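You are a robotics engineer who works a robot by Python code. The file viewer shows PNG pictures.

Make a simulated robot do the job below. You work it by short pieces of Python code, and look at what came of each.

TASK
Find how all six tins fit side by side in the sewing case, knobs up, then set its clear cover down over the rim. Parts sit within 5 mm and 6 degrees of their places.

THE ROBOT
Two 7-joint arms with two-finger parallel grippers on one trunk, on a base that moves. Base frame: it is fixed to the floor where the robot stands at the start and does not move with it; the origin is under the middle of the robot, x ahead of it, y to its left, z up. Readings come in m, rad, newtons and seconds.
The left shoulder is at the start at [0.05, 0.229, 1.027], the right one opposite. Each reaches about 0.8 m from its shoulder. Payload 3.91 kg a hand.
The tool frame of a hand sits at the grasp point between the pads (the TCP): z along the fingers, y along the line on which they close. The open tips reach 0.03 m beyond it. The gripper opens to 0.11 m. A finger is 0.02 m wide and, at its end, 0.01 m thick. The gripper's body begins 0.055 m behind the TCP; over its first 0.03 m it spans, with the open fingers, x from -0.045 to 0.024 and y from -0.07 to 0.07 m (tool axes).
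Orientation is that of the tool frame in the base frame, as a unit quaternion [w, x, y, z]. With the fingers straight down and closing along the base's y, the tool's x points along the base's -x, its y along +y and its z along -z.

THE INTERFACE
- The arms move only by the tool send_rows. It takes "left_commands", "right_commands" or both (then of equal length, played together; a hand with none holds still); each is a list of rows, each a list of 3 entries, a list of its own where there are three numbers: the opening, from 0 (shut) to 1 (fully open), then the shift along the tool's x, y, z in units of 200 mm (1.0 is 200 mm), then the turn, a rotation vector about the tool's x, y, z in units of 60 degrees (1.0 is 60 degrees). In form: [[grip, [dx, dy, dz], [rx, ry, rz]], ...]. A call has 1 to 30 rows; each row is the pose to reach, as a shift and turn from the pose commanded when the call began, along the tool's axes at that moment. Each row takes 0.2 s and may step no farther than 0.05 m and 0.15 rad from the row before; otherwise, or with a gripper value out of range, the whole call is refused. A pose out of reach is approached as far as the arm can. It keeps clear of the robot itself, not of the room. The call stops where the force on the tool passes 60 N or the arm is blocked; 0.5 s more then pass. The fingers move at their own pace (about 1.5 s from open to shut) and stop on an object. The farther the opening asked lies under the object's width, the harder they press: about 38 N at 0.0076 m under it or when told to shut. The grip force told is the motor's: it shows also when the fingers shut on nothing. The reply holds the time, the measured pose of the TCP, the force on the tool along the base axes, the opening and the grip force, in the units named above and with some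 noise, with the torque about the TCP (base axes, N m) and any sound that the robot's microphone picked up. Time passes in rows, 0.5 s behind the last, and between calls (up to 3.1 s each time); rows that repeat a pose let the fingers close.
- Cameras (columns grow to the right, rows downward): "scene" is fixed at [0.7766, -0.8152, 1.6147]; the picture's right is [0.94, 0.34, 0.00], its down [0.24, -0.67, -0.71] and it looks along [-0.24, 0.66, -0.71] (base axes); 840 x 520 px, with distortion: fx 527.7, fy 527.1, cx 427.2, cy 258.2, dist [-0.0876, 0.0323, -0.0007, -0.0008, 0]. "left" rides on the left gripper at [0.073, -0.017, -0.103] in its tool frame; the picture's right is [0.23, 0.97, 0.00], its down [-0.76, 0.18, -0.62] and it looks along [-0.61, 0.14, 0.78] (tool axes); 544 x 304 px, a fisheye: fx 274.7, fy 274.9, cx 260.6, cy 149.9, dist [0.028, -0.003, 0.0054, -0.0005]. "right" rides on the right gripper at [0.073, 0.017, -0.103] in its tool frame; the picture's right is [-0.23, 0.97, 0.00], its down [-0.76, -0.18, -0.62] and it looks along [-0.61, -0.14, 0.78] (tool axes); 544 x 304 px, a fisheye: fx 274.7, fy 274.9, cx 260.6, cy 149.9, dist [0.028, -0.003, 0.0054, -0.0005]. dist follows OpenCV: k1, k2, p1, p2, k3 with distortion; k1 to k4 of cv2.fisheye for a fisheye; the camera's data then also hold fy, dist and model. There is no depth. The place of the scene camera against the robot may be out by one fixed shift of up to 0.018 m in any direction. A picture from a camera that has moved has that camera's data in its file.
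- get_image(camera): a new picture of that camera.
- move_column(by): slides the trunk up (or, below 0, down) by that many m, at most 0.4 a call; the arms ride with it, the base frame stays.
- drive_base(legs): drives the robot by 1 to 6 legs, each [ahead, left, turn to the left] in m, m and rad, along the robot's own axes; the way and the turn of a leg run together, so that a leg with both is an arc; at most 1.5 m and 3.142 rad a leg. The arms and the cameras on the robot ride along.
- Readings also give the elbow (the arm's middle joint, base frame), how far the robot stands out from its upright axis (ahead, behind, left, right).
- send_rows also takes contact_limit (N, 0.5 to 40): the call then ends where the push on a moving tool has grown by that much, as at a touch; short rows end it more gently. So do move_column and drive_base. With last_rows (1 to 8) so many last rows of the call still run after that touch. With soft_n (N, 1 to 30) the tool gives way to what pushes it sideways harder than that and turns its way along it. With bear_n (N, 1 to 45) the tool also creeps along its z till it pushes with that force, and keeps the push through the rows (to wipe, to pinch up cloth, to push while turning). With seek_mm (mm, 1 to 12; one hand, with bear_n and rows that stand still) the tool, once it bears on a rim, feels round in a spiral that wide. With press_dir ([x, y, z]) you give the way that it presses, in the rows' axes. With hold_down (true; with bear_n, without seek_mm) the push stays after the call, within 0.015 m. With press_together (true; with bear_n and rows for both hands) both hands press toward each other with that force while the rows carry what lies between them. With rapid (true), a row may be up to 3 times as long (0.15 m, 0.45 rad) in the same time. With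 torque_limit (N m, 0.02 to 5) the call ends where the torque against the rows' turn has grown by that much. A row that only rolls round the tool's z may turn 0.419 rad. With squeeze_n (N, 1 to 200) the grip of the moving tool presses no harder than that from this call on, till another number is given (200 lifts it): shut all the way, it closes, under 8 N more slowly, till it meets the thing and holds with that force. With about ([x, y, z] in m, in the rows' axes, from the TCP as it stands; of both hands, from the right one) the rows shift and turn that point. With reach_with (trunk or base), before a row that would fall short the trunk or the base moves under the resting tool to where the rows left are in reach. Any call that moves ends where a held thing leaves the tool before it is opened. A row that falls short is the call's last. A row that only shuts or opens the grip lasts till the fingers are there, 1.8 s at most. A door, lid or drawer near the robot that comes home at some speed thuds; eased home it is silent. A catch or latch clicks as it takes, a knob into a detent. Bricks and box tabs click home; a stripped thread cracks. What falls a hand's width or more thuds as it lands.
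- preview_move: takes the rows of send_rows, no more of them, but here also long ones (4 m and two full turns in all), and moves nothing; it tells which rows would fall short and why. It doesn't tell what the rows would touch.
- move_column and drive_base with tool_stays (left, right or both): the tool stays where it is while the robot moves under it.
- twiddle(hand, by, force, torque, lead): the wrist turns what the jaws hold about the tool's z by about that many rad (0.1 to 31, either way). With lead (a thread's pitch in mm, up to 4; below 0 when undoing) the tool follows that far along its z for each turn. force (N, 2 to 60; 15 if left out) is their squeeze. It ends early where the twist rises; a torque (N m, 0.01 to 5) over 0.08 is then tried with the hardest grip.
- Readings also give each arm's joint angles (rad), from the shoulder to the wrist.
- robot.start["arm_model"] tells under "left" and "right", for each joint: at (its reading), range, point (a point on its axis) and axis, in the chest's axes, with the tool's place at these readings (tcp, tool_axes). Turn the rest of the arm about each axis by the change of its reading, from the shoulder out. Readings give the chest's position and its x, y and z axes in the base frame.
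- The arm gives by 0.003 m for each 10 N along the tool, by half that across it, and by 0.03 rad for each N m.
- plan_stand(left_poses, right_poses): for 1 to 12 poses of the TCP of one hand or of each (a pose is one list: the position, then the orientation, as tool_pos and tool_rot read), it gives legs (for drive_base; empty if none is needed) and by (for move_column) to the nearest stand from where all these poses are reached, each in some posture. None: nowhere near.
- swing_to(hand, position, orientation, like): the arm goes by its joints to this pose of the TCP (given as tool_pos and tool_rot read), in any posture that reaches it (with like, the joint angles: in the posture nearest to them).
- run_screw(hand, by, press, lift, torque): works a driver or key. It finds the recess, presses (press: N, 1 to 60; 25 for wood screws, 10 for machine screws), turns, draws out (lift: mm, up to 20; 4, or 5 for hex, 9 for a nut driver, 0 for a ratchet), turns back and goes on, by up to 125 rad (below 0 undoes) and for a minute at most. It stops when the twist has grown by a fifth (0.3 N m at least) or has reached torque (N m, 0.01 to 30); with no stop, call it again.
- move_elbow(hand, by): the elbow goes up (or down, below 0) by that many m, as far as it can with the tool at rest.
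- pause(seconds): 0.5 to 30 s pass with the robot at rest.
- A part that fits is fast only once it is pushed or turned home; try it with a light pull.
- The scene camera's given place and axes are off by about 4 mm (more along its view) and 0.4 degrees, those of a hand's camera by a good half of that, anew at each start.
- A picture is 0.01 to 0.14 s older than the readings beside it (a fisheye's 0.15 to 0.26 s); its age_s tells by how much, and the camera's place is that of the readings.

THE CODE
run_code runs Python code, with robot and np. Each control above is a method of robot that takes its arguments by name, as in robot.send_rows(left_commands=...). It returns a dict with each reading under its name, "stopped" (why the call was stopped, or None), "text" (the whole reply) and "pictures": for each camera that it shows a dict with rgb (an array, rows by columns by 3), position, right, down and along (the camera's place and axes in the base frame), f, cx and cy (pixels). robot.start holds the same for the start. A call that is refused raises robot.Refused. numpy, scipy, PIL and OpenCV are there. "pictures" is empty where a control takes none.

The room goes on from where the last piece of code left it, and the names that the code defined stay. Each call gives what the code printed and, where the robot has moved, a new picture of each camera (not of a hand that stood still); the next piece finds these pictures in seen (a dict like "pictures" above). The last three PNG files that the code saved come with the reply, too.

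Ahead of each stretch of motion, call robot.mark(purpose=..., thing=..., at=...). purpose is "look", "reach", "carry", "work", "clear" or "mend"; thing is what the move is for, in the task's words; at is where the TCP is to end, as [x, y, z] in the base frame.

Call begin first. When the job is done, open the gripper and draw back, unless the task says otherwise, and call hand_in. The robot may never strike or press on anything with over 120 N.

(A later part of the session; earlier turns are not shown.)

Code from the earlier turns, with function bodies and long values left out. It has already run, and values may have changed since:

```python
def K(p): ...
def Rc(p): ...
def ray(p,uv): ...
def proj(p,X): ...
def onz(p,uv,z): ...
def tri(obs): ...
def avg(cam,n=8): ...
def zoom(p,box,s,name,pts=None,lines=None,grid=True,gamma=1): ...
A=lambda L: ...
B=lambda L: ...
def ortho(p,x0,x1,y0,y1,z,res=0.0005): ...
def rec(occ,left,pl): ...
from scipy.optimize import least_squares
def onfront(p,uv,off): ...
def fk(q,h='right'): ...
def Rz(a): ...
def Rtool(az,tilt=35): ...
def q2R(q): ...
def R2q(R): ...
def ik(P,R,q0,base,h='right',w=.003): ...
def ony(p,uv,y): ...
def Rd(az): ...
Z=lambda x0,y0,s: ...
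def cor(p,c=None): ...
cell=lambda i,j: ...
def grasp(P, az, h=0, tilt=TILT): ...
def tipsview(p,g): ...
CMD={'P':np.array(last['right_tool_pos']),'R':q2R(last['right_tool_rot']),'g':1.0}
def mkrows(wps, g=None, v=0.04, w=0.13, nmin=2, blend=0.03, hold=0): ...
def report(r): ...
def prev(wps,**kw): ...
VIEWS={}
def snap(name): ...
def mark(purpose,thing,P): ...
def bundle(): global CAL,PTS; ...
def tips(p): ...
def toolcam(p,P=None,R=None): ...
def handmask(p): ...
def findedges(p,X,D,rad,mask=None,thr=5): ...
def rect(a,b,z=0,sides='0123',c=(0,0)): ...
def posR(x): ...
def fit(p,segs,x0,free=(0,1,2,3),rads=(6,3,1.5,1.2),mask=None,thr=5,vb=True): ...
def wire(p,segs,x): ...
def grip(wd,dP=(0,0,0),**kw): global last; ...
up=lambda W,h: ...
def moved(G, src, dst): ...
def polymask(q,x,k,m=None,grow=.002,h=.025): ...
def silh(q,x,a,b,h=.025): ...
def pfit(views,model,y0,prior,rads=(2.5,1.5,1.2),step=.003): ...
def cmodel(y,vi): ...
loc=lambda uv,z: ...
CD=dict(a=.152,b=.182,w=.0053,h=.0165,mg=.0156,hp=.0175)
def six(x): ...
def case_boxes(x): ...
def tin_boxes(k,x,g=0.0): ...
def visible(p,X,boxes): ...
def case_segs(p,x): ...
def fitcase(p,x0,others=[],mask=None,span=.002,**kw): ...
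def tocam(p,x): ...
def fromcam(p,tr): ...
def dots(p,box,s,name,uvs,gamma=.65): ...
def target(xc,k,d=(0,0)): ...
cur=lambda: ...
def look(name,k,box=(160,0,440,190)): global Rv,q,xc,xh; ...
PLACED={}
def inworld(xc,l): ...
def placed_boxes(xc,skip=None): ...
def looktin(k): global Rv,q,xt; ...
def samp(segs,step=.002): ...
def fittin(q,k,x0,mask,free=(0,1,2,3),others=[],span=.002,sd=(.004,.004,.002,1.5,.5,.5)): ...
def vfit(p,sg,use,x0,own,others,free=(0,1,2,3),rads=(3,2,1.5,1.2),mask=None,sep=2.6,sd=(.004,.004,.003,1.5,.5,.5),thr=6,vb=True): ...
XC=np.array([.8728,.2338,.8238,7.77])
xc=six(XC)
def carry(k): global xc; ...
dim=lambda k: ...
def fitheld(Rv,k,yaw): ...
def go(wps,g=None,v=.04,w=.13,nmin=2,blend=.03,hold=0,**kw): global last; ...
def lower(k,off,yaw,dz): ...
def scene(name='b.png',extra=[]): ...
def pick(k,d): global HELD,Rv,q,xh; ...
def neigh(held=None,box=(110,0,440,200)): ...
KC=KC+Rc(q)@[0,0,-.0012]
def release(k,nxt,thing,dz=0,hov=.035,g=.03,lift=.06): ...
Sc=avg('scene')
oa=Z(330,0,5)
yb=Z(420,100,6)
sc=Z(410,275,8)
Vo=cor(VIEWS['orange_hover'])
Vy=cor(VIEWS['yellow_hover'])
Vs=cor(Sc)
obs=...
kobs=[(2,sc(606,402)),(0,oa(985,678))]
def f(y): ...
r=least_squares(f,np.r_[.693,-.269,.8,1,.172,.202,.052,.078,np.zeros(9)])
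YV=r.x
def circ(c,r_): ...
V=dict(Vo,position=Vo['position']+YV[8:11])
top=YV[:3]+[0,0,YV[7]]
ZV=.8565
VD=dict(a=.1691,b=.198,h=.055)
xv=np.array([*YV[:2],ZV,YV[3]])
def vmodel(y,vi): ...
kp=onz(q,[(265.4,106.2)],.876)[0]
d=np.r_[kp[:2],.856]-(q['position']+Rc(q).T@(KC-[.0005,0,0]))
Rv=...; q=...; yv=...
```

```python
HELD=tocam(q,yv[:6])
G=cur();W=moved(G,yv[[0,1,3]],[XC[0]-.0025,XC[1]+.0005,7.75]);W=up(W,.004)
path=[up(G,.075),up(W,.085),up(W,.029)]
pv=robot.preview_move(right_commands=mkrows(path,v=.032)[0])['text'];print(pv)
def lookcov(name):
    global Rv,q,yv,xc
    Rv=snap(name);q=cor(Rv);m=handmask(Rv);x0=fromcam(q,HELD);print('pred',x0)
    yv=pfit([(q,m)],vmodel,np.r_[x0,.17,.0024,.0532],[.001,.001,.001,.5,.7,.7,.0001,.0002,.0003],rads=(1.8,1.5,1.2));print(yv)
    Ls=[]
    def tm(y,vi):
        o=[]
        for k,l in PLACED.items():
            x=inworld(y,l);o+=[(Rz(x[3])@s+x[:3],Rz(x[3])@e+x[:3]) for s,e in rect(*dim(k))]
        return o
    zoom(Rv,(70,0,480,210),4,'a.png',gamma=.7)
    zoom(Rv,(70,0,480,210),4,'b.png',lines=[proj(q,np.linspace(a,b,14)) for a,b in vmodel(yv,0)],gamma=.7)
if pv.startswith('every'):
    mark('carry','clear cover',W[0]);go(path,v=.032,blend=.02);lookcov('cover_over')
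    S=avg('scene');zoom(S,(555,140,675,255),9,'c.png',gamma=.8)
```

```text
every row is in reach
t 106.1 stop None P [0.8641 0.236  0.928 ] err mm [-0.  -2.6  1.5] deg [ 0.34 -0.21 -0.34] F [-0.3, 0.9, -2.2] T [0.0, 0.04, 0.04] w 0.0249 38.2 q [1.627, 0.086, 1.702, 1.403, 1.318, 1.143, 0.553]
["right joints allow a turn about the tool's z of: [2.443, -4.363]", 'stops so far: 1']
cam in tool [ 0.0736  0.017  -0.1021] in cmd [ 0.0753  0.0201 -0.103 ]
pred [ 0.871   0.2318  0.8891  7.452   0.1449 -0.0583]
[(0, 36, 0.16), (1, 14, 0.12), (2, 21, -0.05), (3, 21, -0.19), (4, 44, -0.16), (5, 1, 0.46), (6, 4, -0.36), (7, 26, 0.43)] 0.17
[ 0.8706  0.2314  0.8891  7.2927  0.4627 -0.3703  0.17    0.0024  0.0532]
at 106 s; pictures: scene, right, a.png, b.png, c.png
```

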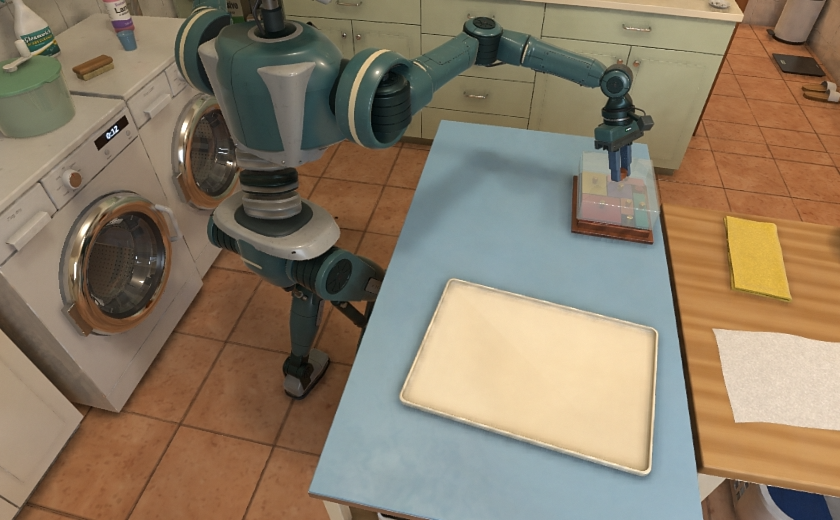

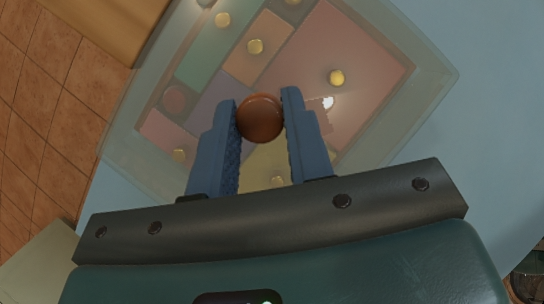

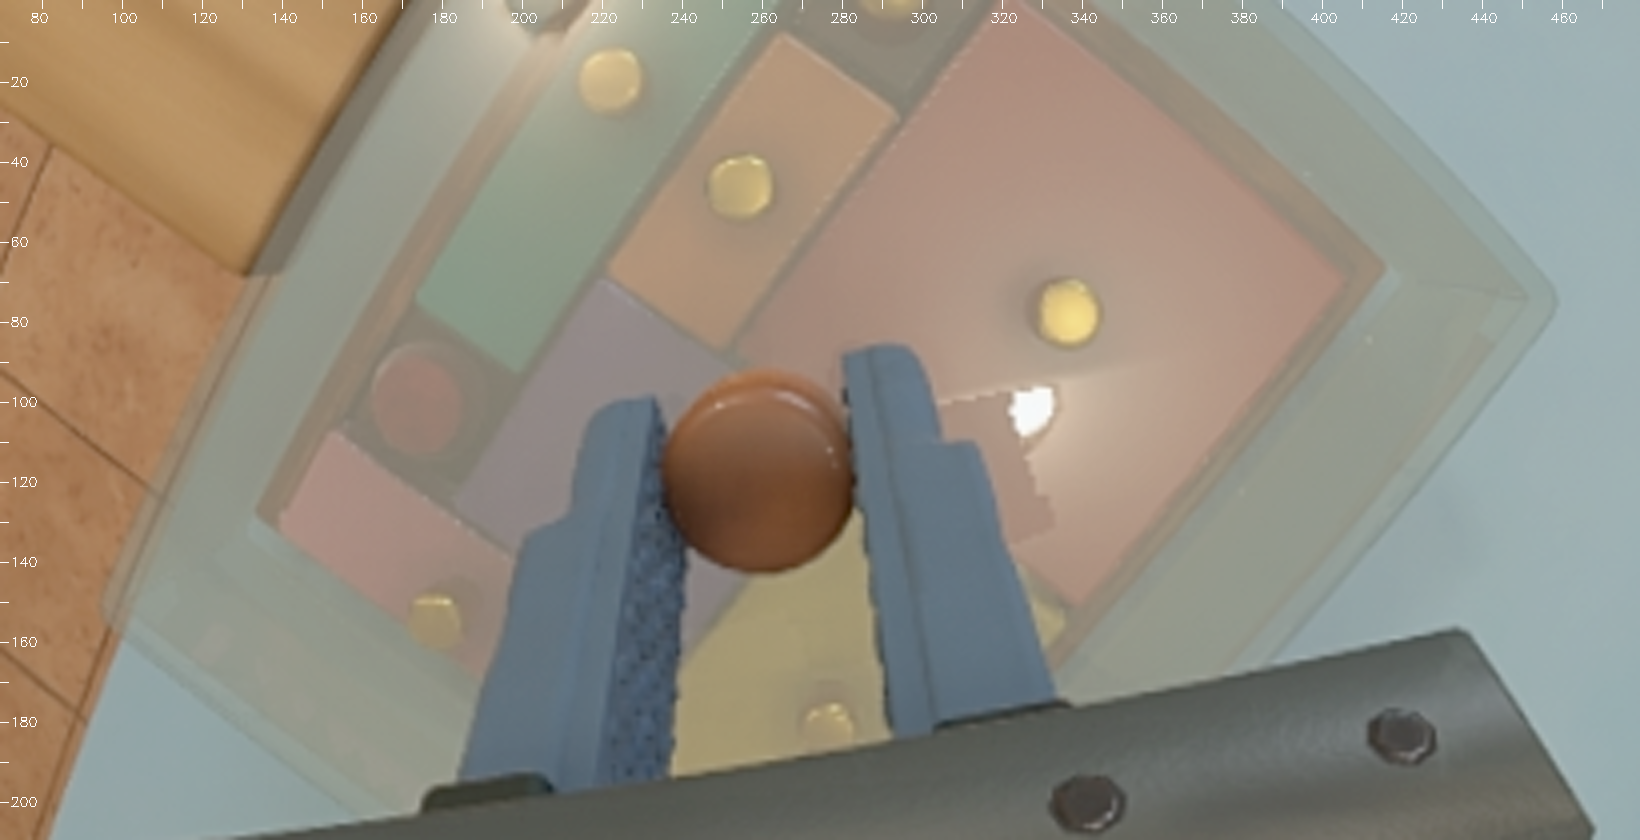

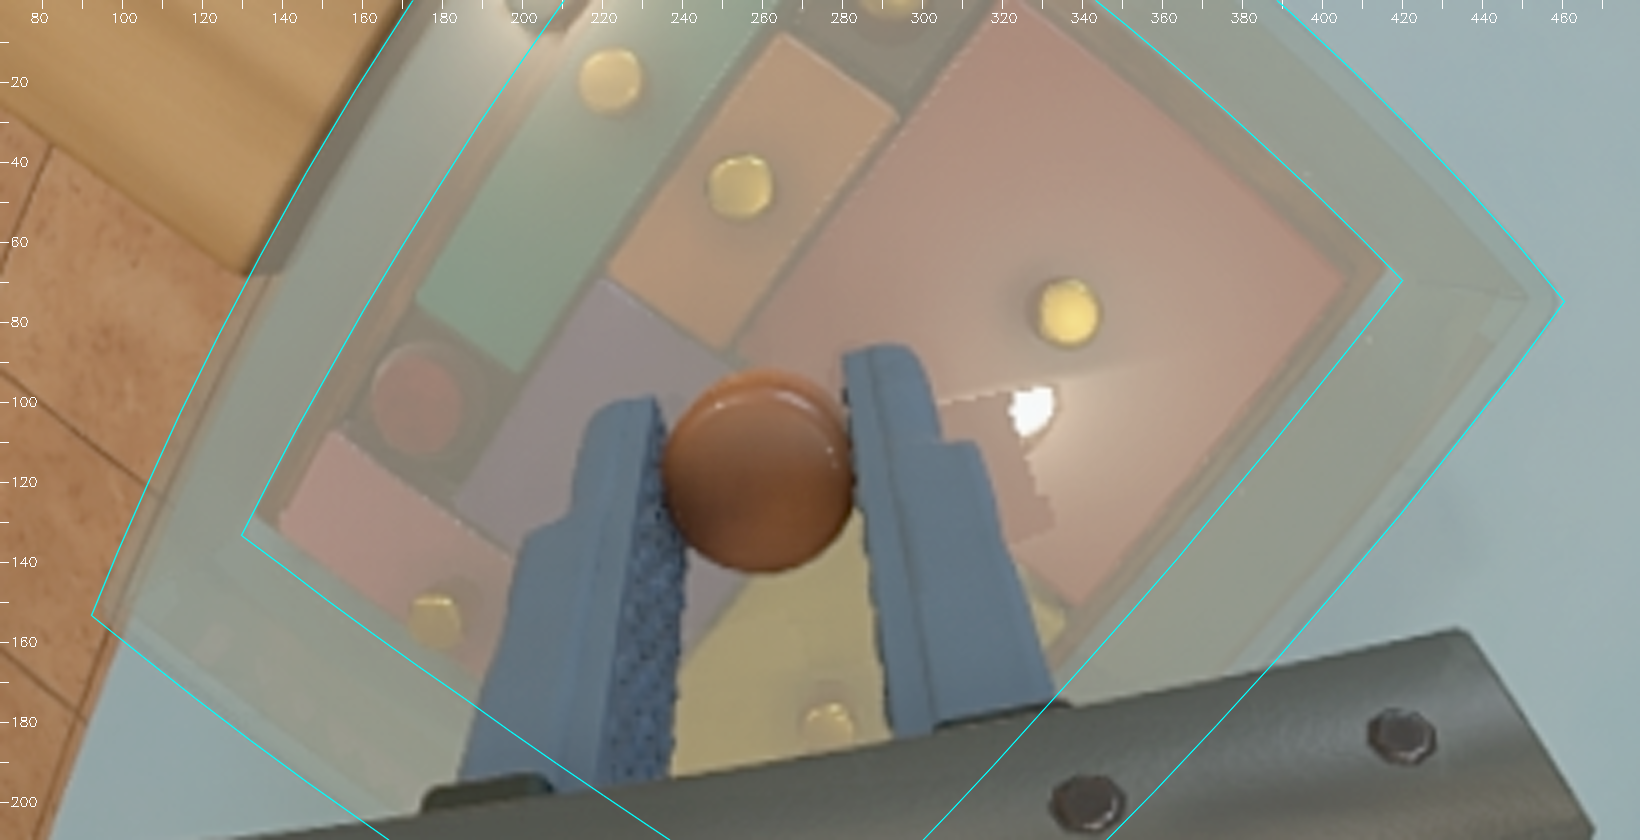

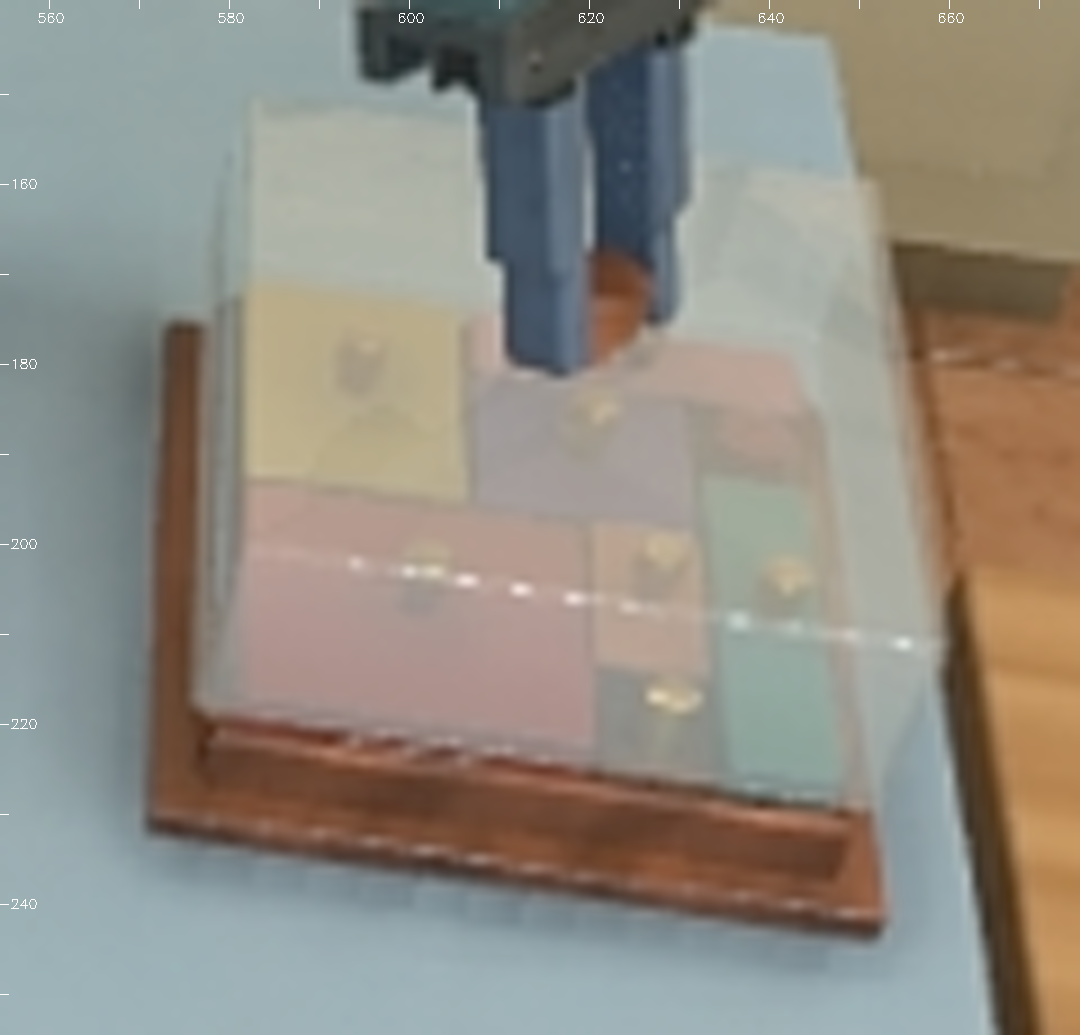

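```python
def platefit(x0):
    a=Rv['rgb'].astype(float);ft=np.clip((a[...,0]-a[...,1])*6+100,0,255).astype(np.uint8);qq=dict(q,rgb=np.dstack([ft]*3))
    pm=lambda y,vi:[(Rz(y[3])@s+y[:3],Rz(y[3])@e+y[:3]) for s,e in rect(.152+2*CD['mg'],.182+2*CD['mg'],-CD['hp'])]
    y=pfit([(qq,handmask(Rv))],pm,np.array(x0[:4]),[.004,.004,.003,1],rads=(2.5,2,1.5))
    zoom(qq,(100,0,450,200),4,'a.png',lines=[proj(q,np.linspace(a,b,14)) for a,b in pm(y,0)]);return y
zz=Z(70,0,4)
P=onz(q,[zz(253,514),zz(1388,267)],.8055);print(P,P.mean(0),np.linalg.norm(P[0]-P[1]),np.hypot(.1834,.2134),np.degrees(np.arctan2(*(P[0]-P[1])[1::-1])-np.arctan2(.2134,.1834)))
xc=six(platefit([*P.mean(0)[:2],.8235,7.7]));print(xc)
print((onz(q,[zz(610,80),zz(741,185),zz(1069,313),zz(435,622),zz(828,727)],xc[2]+.0285)-xc[:3])@Rz(xc[3]))
for x in (fromcam(q,HELD),yv[:6]):
    bot=x[:3]+posR(x)@[0,0,-.0532];print(Rz(-xc[3])@(bot-xc[:3])*1e3,x[3]-xc[3])
```

```text
[[0.9494 0.3527 0.8055]
 [0.7949 0.1151 0.8055]] [0.8721 0.2339 0.8055] 0.2834382490572582 0.2813807385021228 7.635007924084449
[(0, 48, 0.01), (1, 18, -0.07), (2, 34, -0.01), (3, 28, 0.0)] 0.12
[0.8722 0.2334 0.8252 7.586  0.     0.    ]
[[ 0.0591 -0.0311  0.0285]
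 [ 0.0289 -0.029   0.0285]
 [-0.0306 -0.046   0.0285]
 [ 0.0306  0.0749  0.0285]
 [-0.0449  0.0442  0.0285]]
[-1.2833 -1.3052 10.6285] -0.13400700742440996
[-1.466  -1.3757 10.635 ] -0.2933290628824423
at 106 s; pictures: a.png
```

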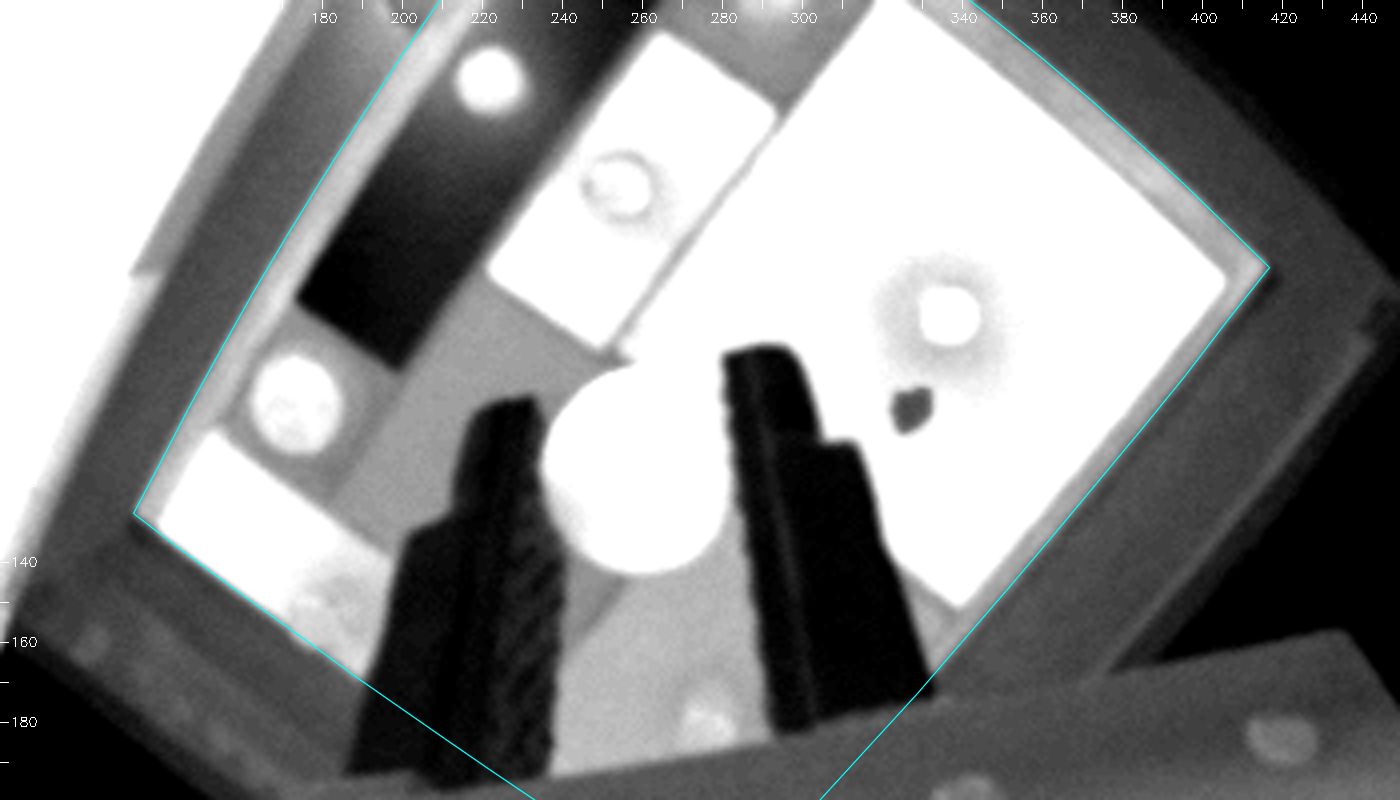

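```python
src=yv[[0,1,3]];dst=src+np.r_[Rz(xc[3])[:2,:2]@[.0013,.0012],.18];W=moved(cur(),src,dst)
mark('carry','clear cover',up(W,-.031)[0]);go([up(W,-.005),up(W,-.031)],v=.005,blend=.002,contact_limit=7)
lookcov('cover_on');xc=six(platefit(xc));print(xc)
for x in (fromcam(q,HELD),yv[:6]):
    bot=x[:3]+posR(x)@[0,0,-.0532];print(Rz(-xc[3])@(bot-xc[:3])*1e3,x[3]-xc[3])
S=avg('scene');zoom(S,(555,140,675,255),9,'c.png',gamma=.8)
```

```text
t 108.8 stop stopped in row 9 (right hand): the force on the tool changed by as much as was asked; the commanded pose now lies on the row's line, as far along as the tool got P [0.8653 0.2374 0.8998] err mm [ 0.1 -2.5  4.3] deg [ 0.09 -0.6  -0.41] F [-4.4, -1.6, -0.2] T [0.04, -0.05, 0.0] w 0.0249 38.5 q [1.574, 0.094, 1.735, 1.377, 1.349, 1.101, 0.572]
["right joints allow a turn about the tool's z of: [2.443, -4.363]", 'stops so far: 1', "stopped in row 9 (right hand): the force on the tool changed by as much as was asked; the commanded pose now lies on the row's line, as far along as the tool got"]
cam in tool [ 0.073   0.0167 -0.1022] in cmd [ 0.0739  0.0198 -0.1036]
pred [ 0.8723  0.2337  0.8608  7.6703 -0.0546 -0.5041]
[(0, 41, -0.15), (1, 15, -0.05), (2, 21, -0.03), (3, 20, 0.07), (4, 33, 0.2), (5, 3, 0.55)] 0.17
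[ 0.8729  0.2348  0.8614  7.847  -0.533   0.1839  0.17    0.0026  0.0534]
[(0, 45, 0.03), (1, 15, -0.12), (2, 5, 0.4), (3, 26, -0.04)] 0.16
[0.8717 0.2336 0.8262 8.017  0.     0.    ]
[  1.0724  -0.0216 -18.6718] -0.34665255786421945
[  1.1513   0.6355 -18.0656] -0.1700465222665235
at 109 s; pictures: scene, right, b.png, a.png, c.png
```

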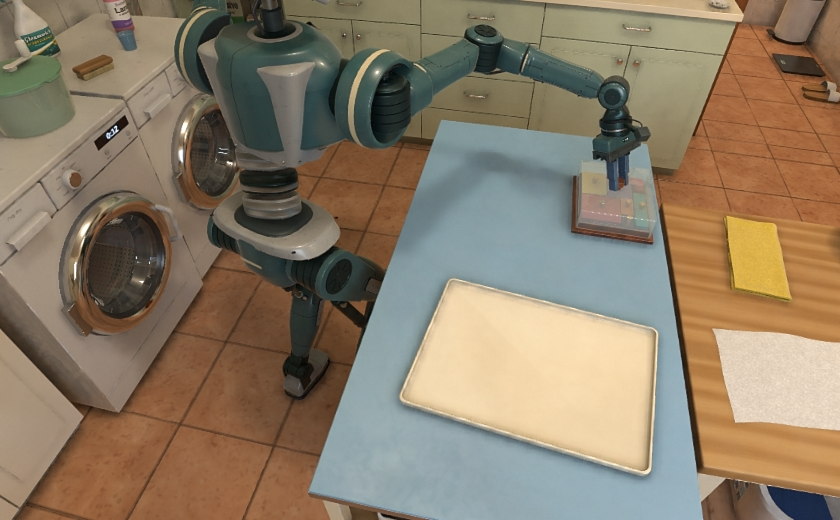

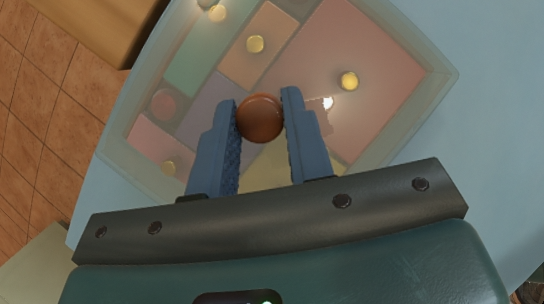

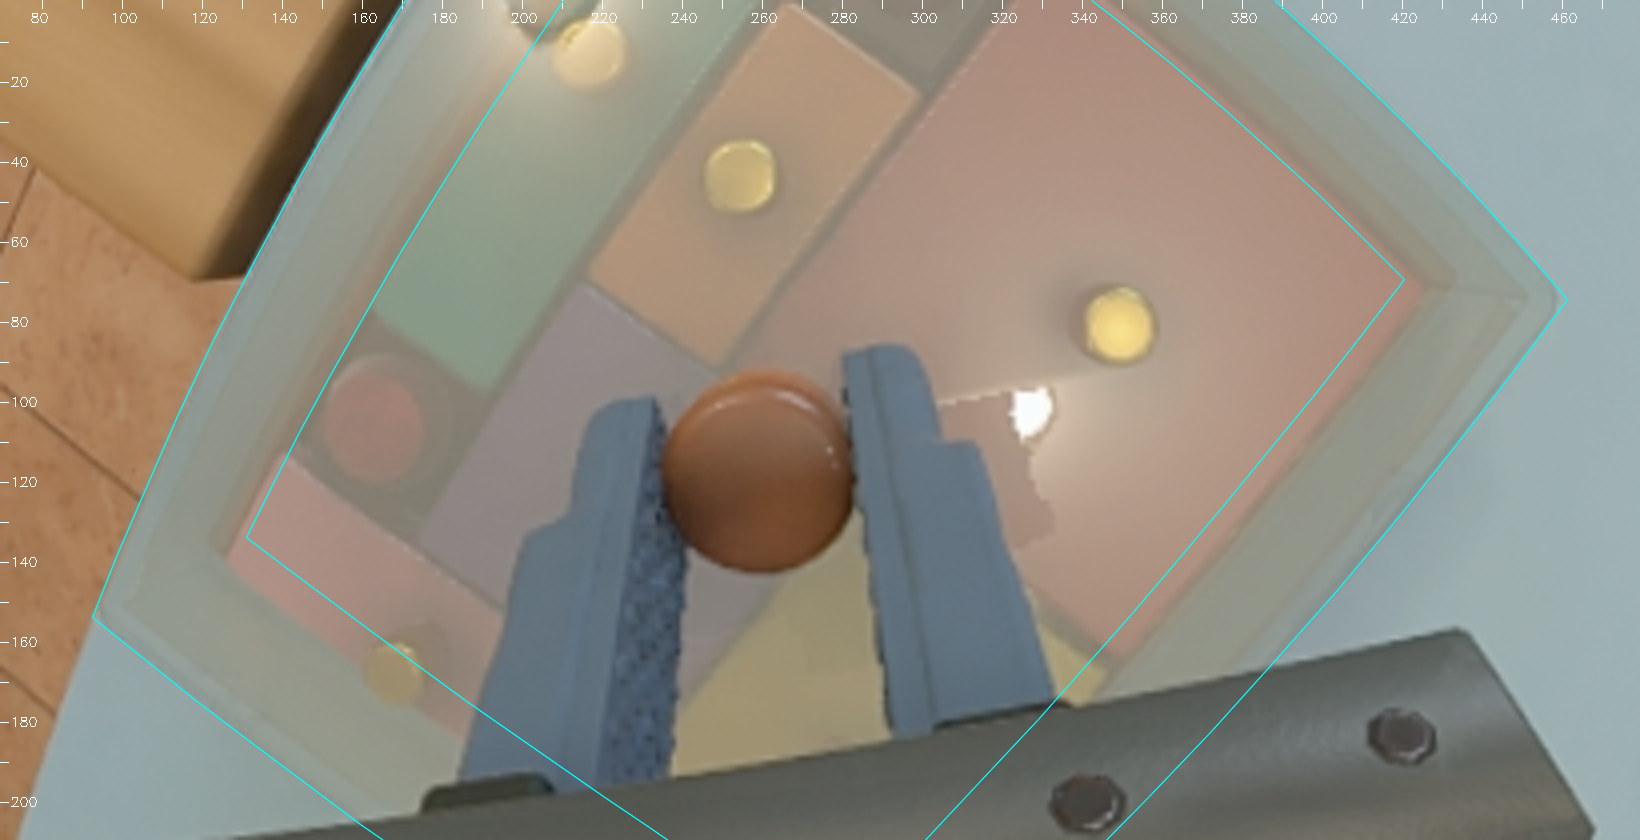

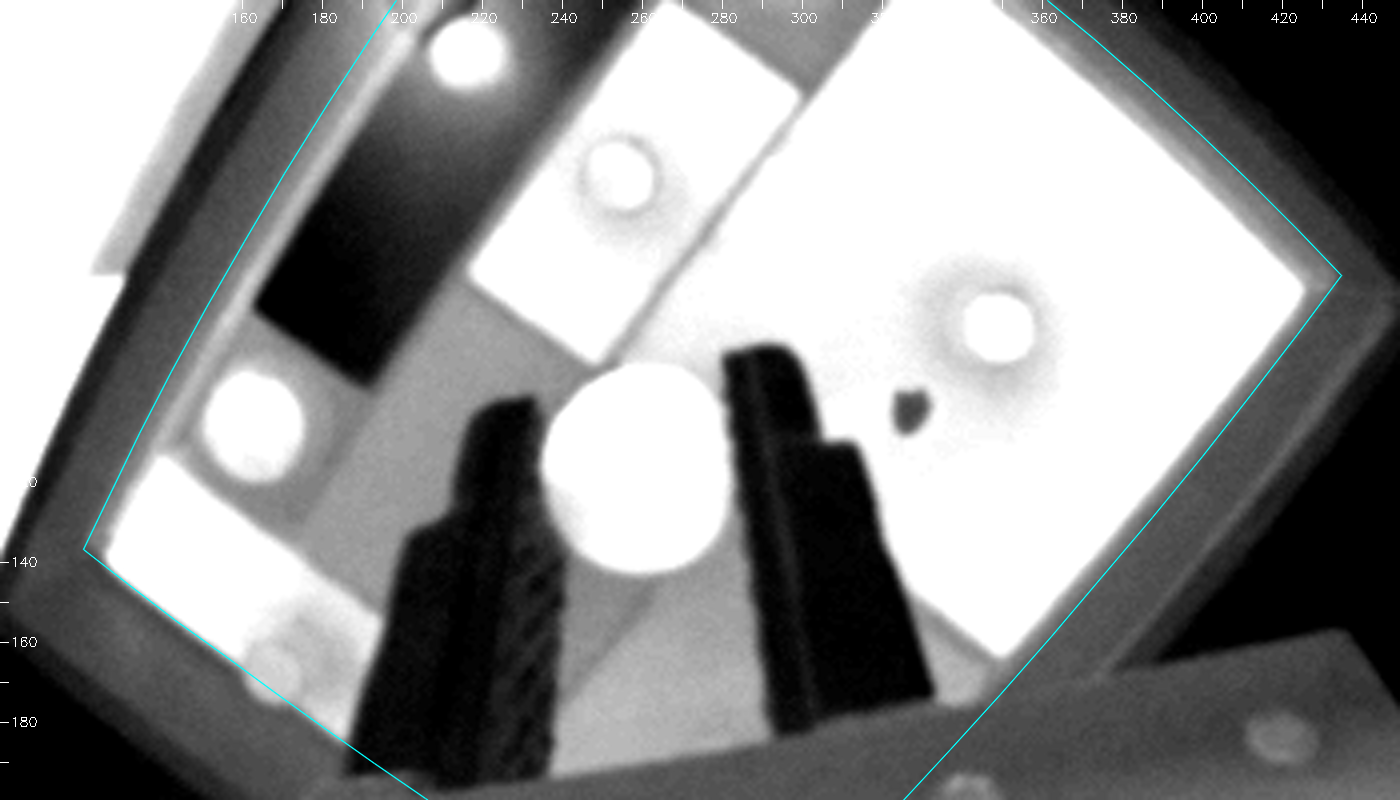

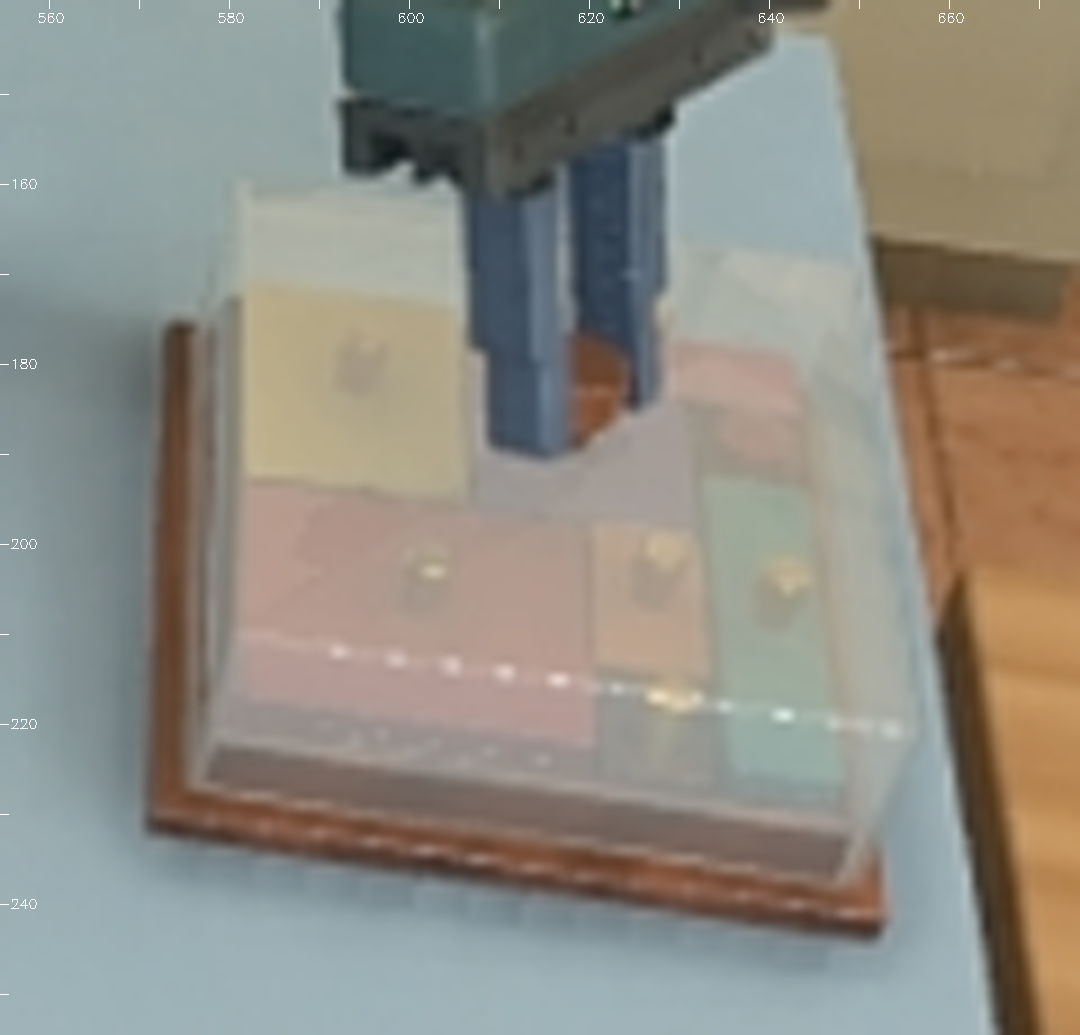

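```python
W=(CMD['P']+[-.001,-.0002,-.002],CMD['R']);mark('work','clear cover',W[0]);go([W],v=.004)
```

```text
t 109.5 stop None P [0.8654 0.2374 0.8999] err mm [ 1.2 -2.3  3.6] deg [ 0.24 -0.39 -0.26] F [-0.9, -2.8, 3.1] T [0.18, -0.12, 0.06] w 0.0249 38.0 q [1.574, 0.096, 1.735, 1.375, 1.349, 1.103, 0.574]
["right joints allow a turn about the tool's z of: [2.443, -4.363]", 'stops so far: 1']
at 110 s; pictures: scene
```

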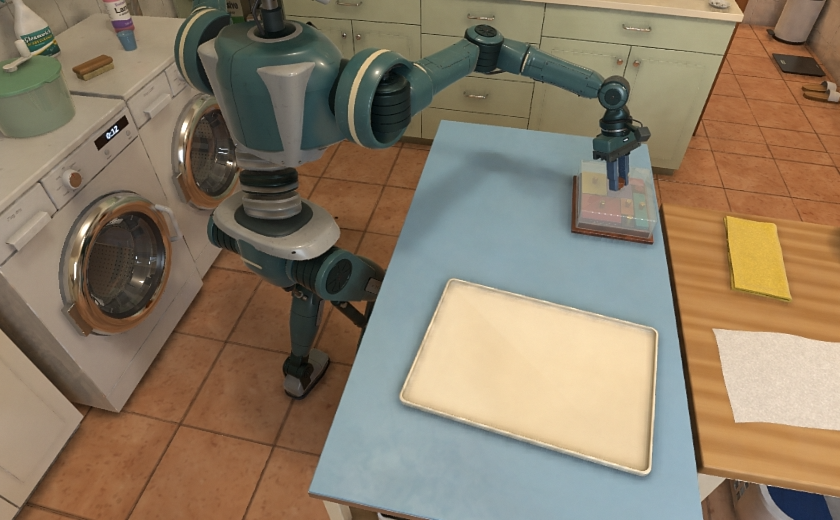

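```python
E=(CMD['P']+[-.11,.03,.16],CMD['R']);mark('clear','clear cover',E[0])
grip(.045,np.array([0,0,.002]))
go([up(cur(),.06),E],g=.08)
Rv=snap('end');q=cor(Rv)
S=avg('scene');S['cam']='scene';qs=cor(S)
zoom(S,(555,140,675,255),9,'b.png',gamma=.8)
dots(S,(555,140,675,255),9,'c.png',[np.concatenate(wire(qs,rect(.17,.2,-.018)+rect(.17,.2,.0355),XC))],gamma=.8)
zoom(Rv,(100,0,400,160),5,'a.png',gamma=.75)
```

```text
t 110.3 stop None P [0.865  0.2384 0.8978] err mm [ 0.8 -1.3 -0.5] deg [ 0.05  0.14 -0.34] F [-0.5, -0.4, -0.2] T [0.03, 0.01, 0.01] w 0.0449 0.0 q [1.574, 0.098, 1.737, 1.372, 1.346, 1.11, 0.574]
["right joints allow a turn about the tool's z of: [2.443, -4.363]", 'stops so far: 1']
t 112.5 stop None P [0.755  0.2695 1.0575] err mm [ 0.8 -0.2  1.2] deg [-0.    0.03 -0.22] F [-0.2, 0.4, 0.1] T [0.01, 0.03, 0.03] w 0.0803 0.1 q [1.812, -0.264, 1.51, 1.635, 1.138, 1.388, 0.595]
["right joints allow a turn about the tool's z of: [2.443, -4.538]", 'stops so far: 1']
cam in tool [ 0.0734  0.0189 -0.1035] in cmd [ 0.0746  0.0188 -0.1044]
at 113 s; pictures: scene, right, b.png, c.png, a.png
```

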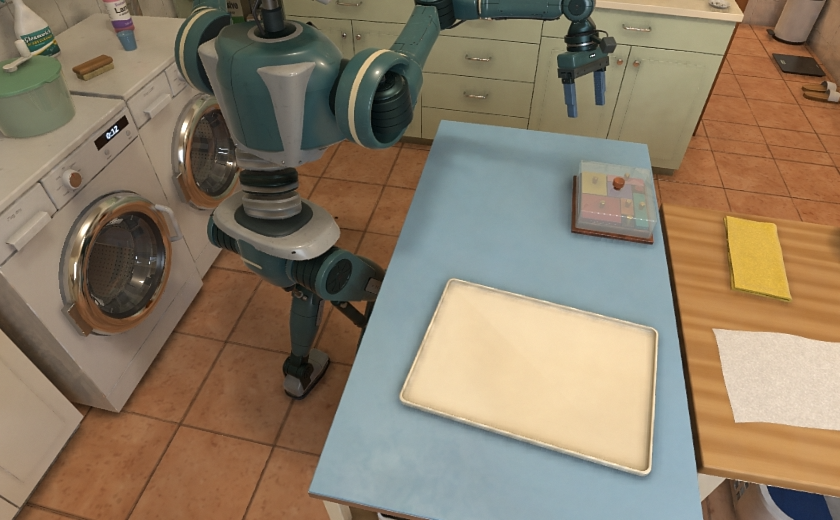

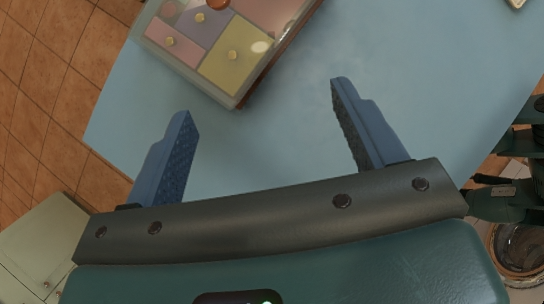

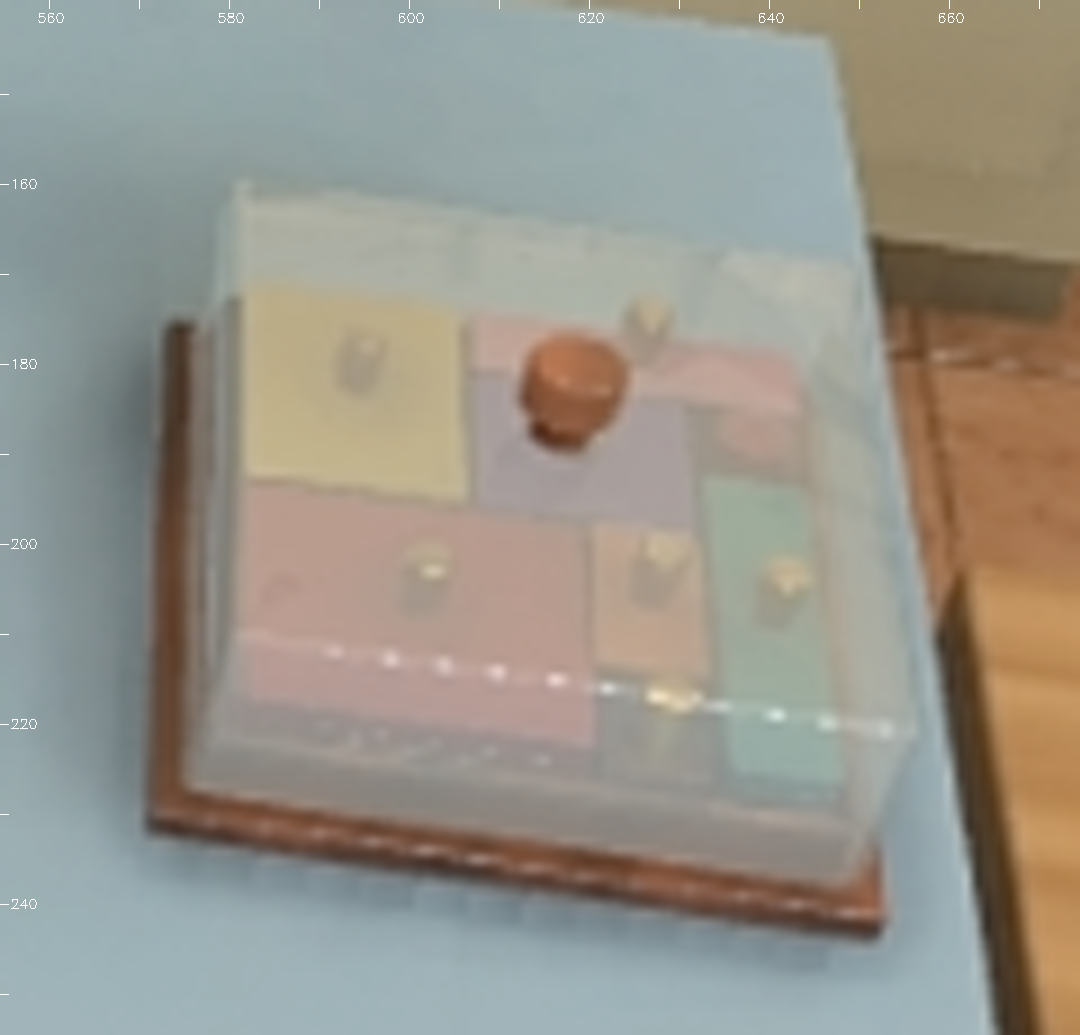

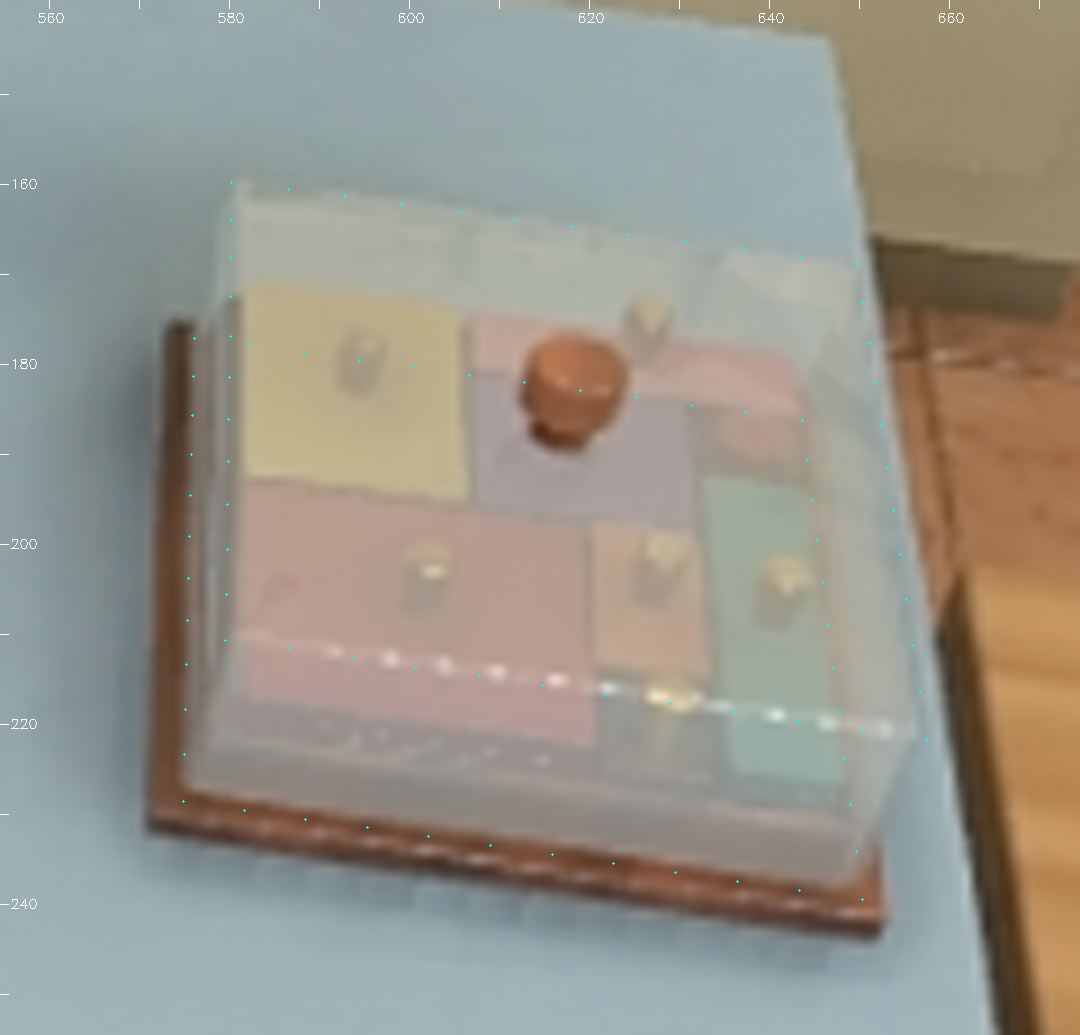

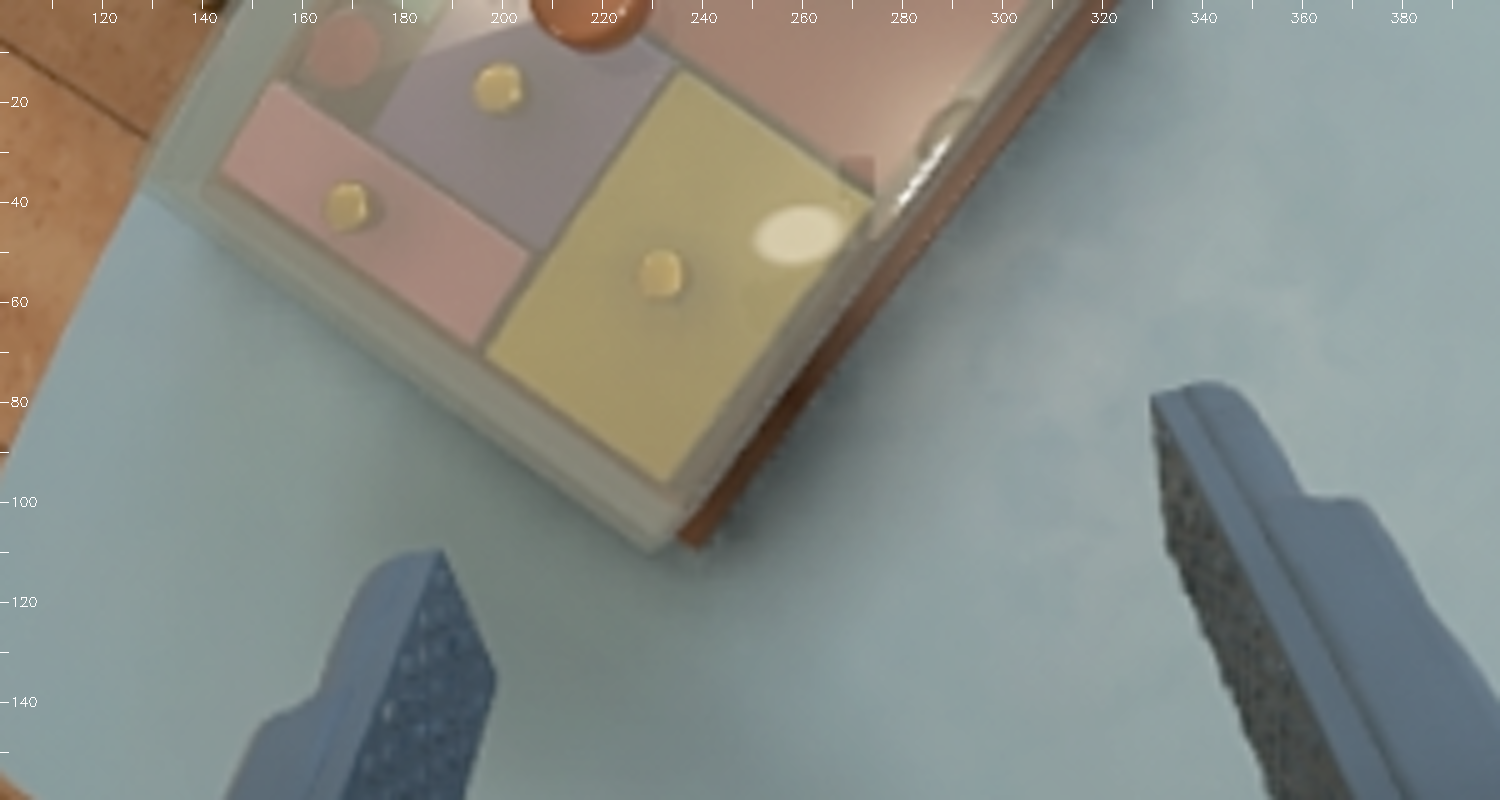

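Request:
hand_in()

```text
Handed in.
```

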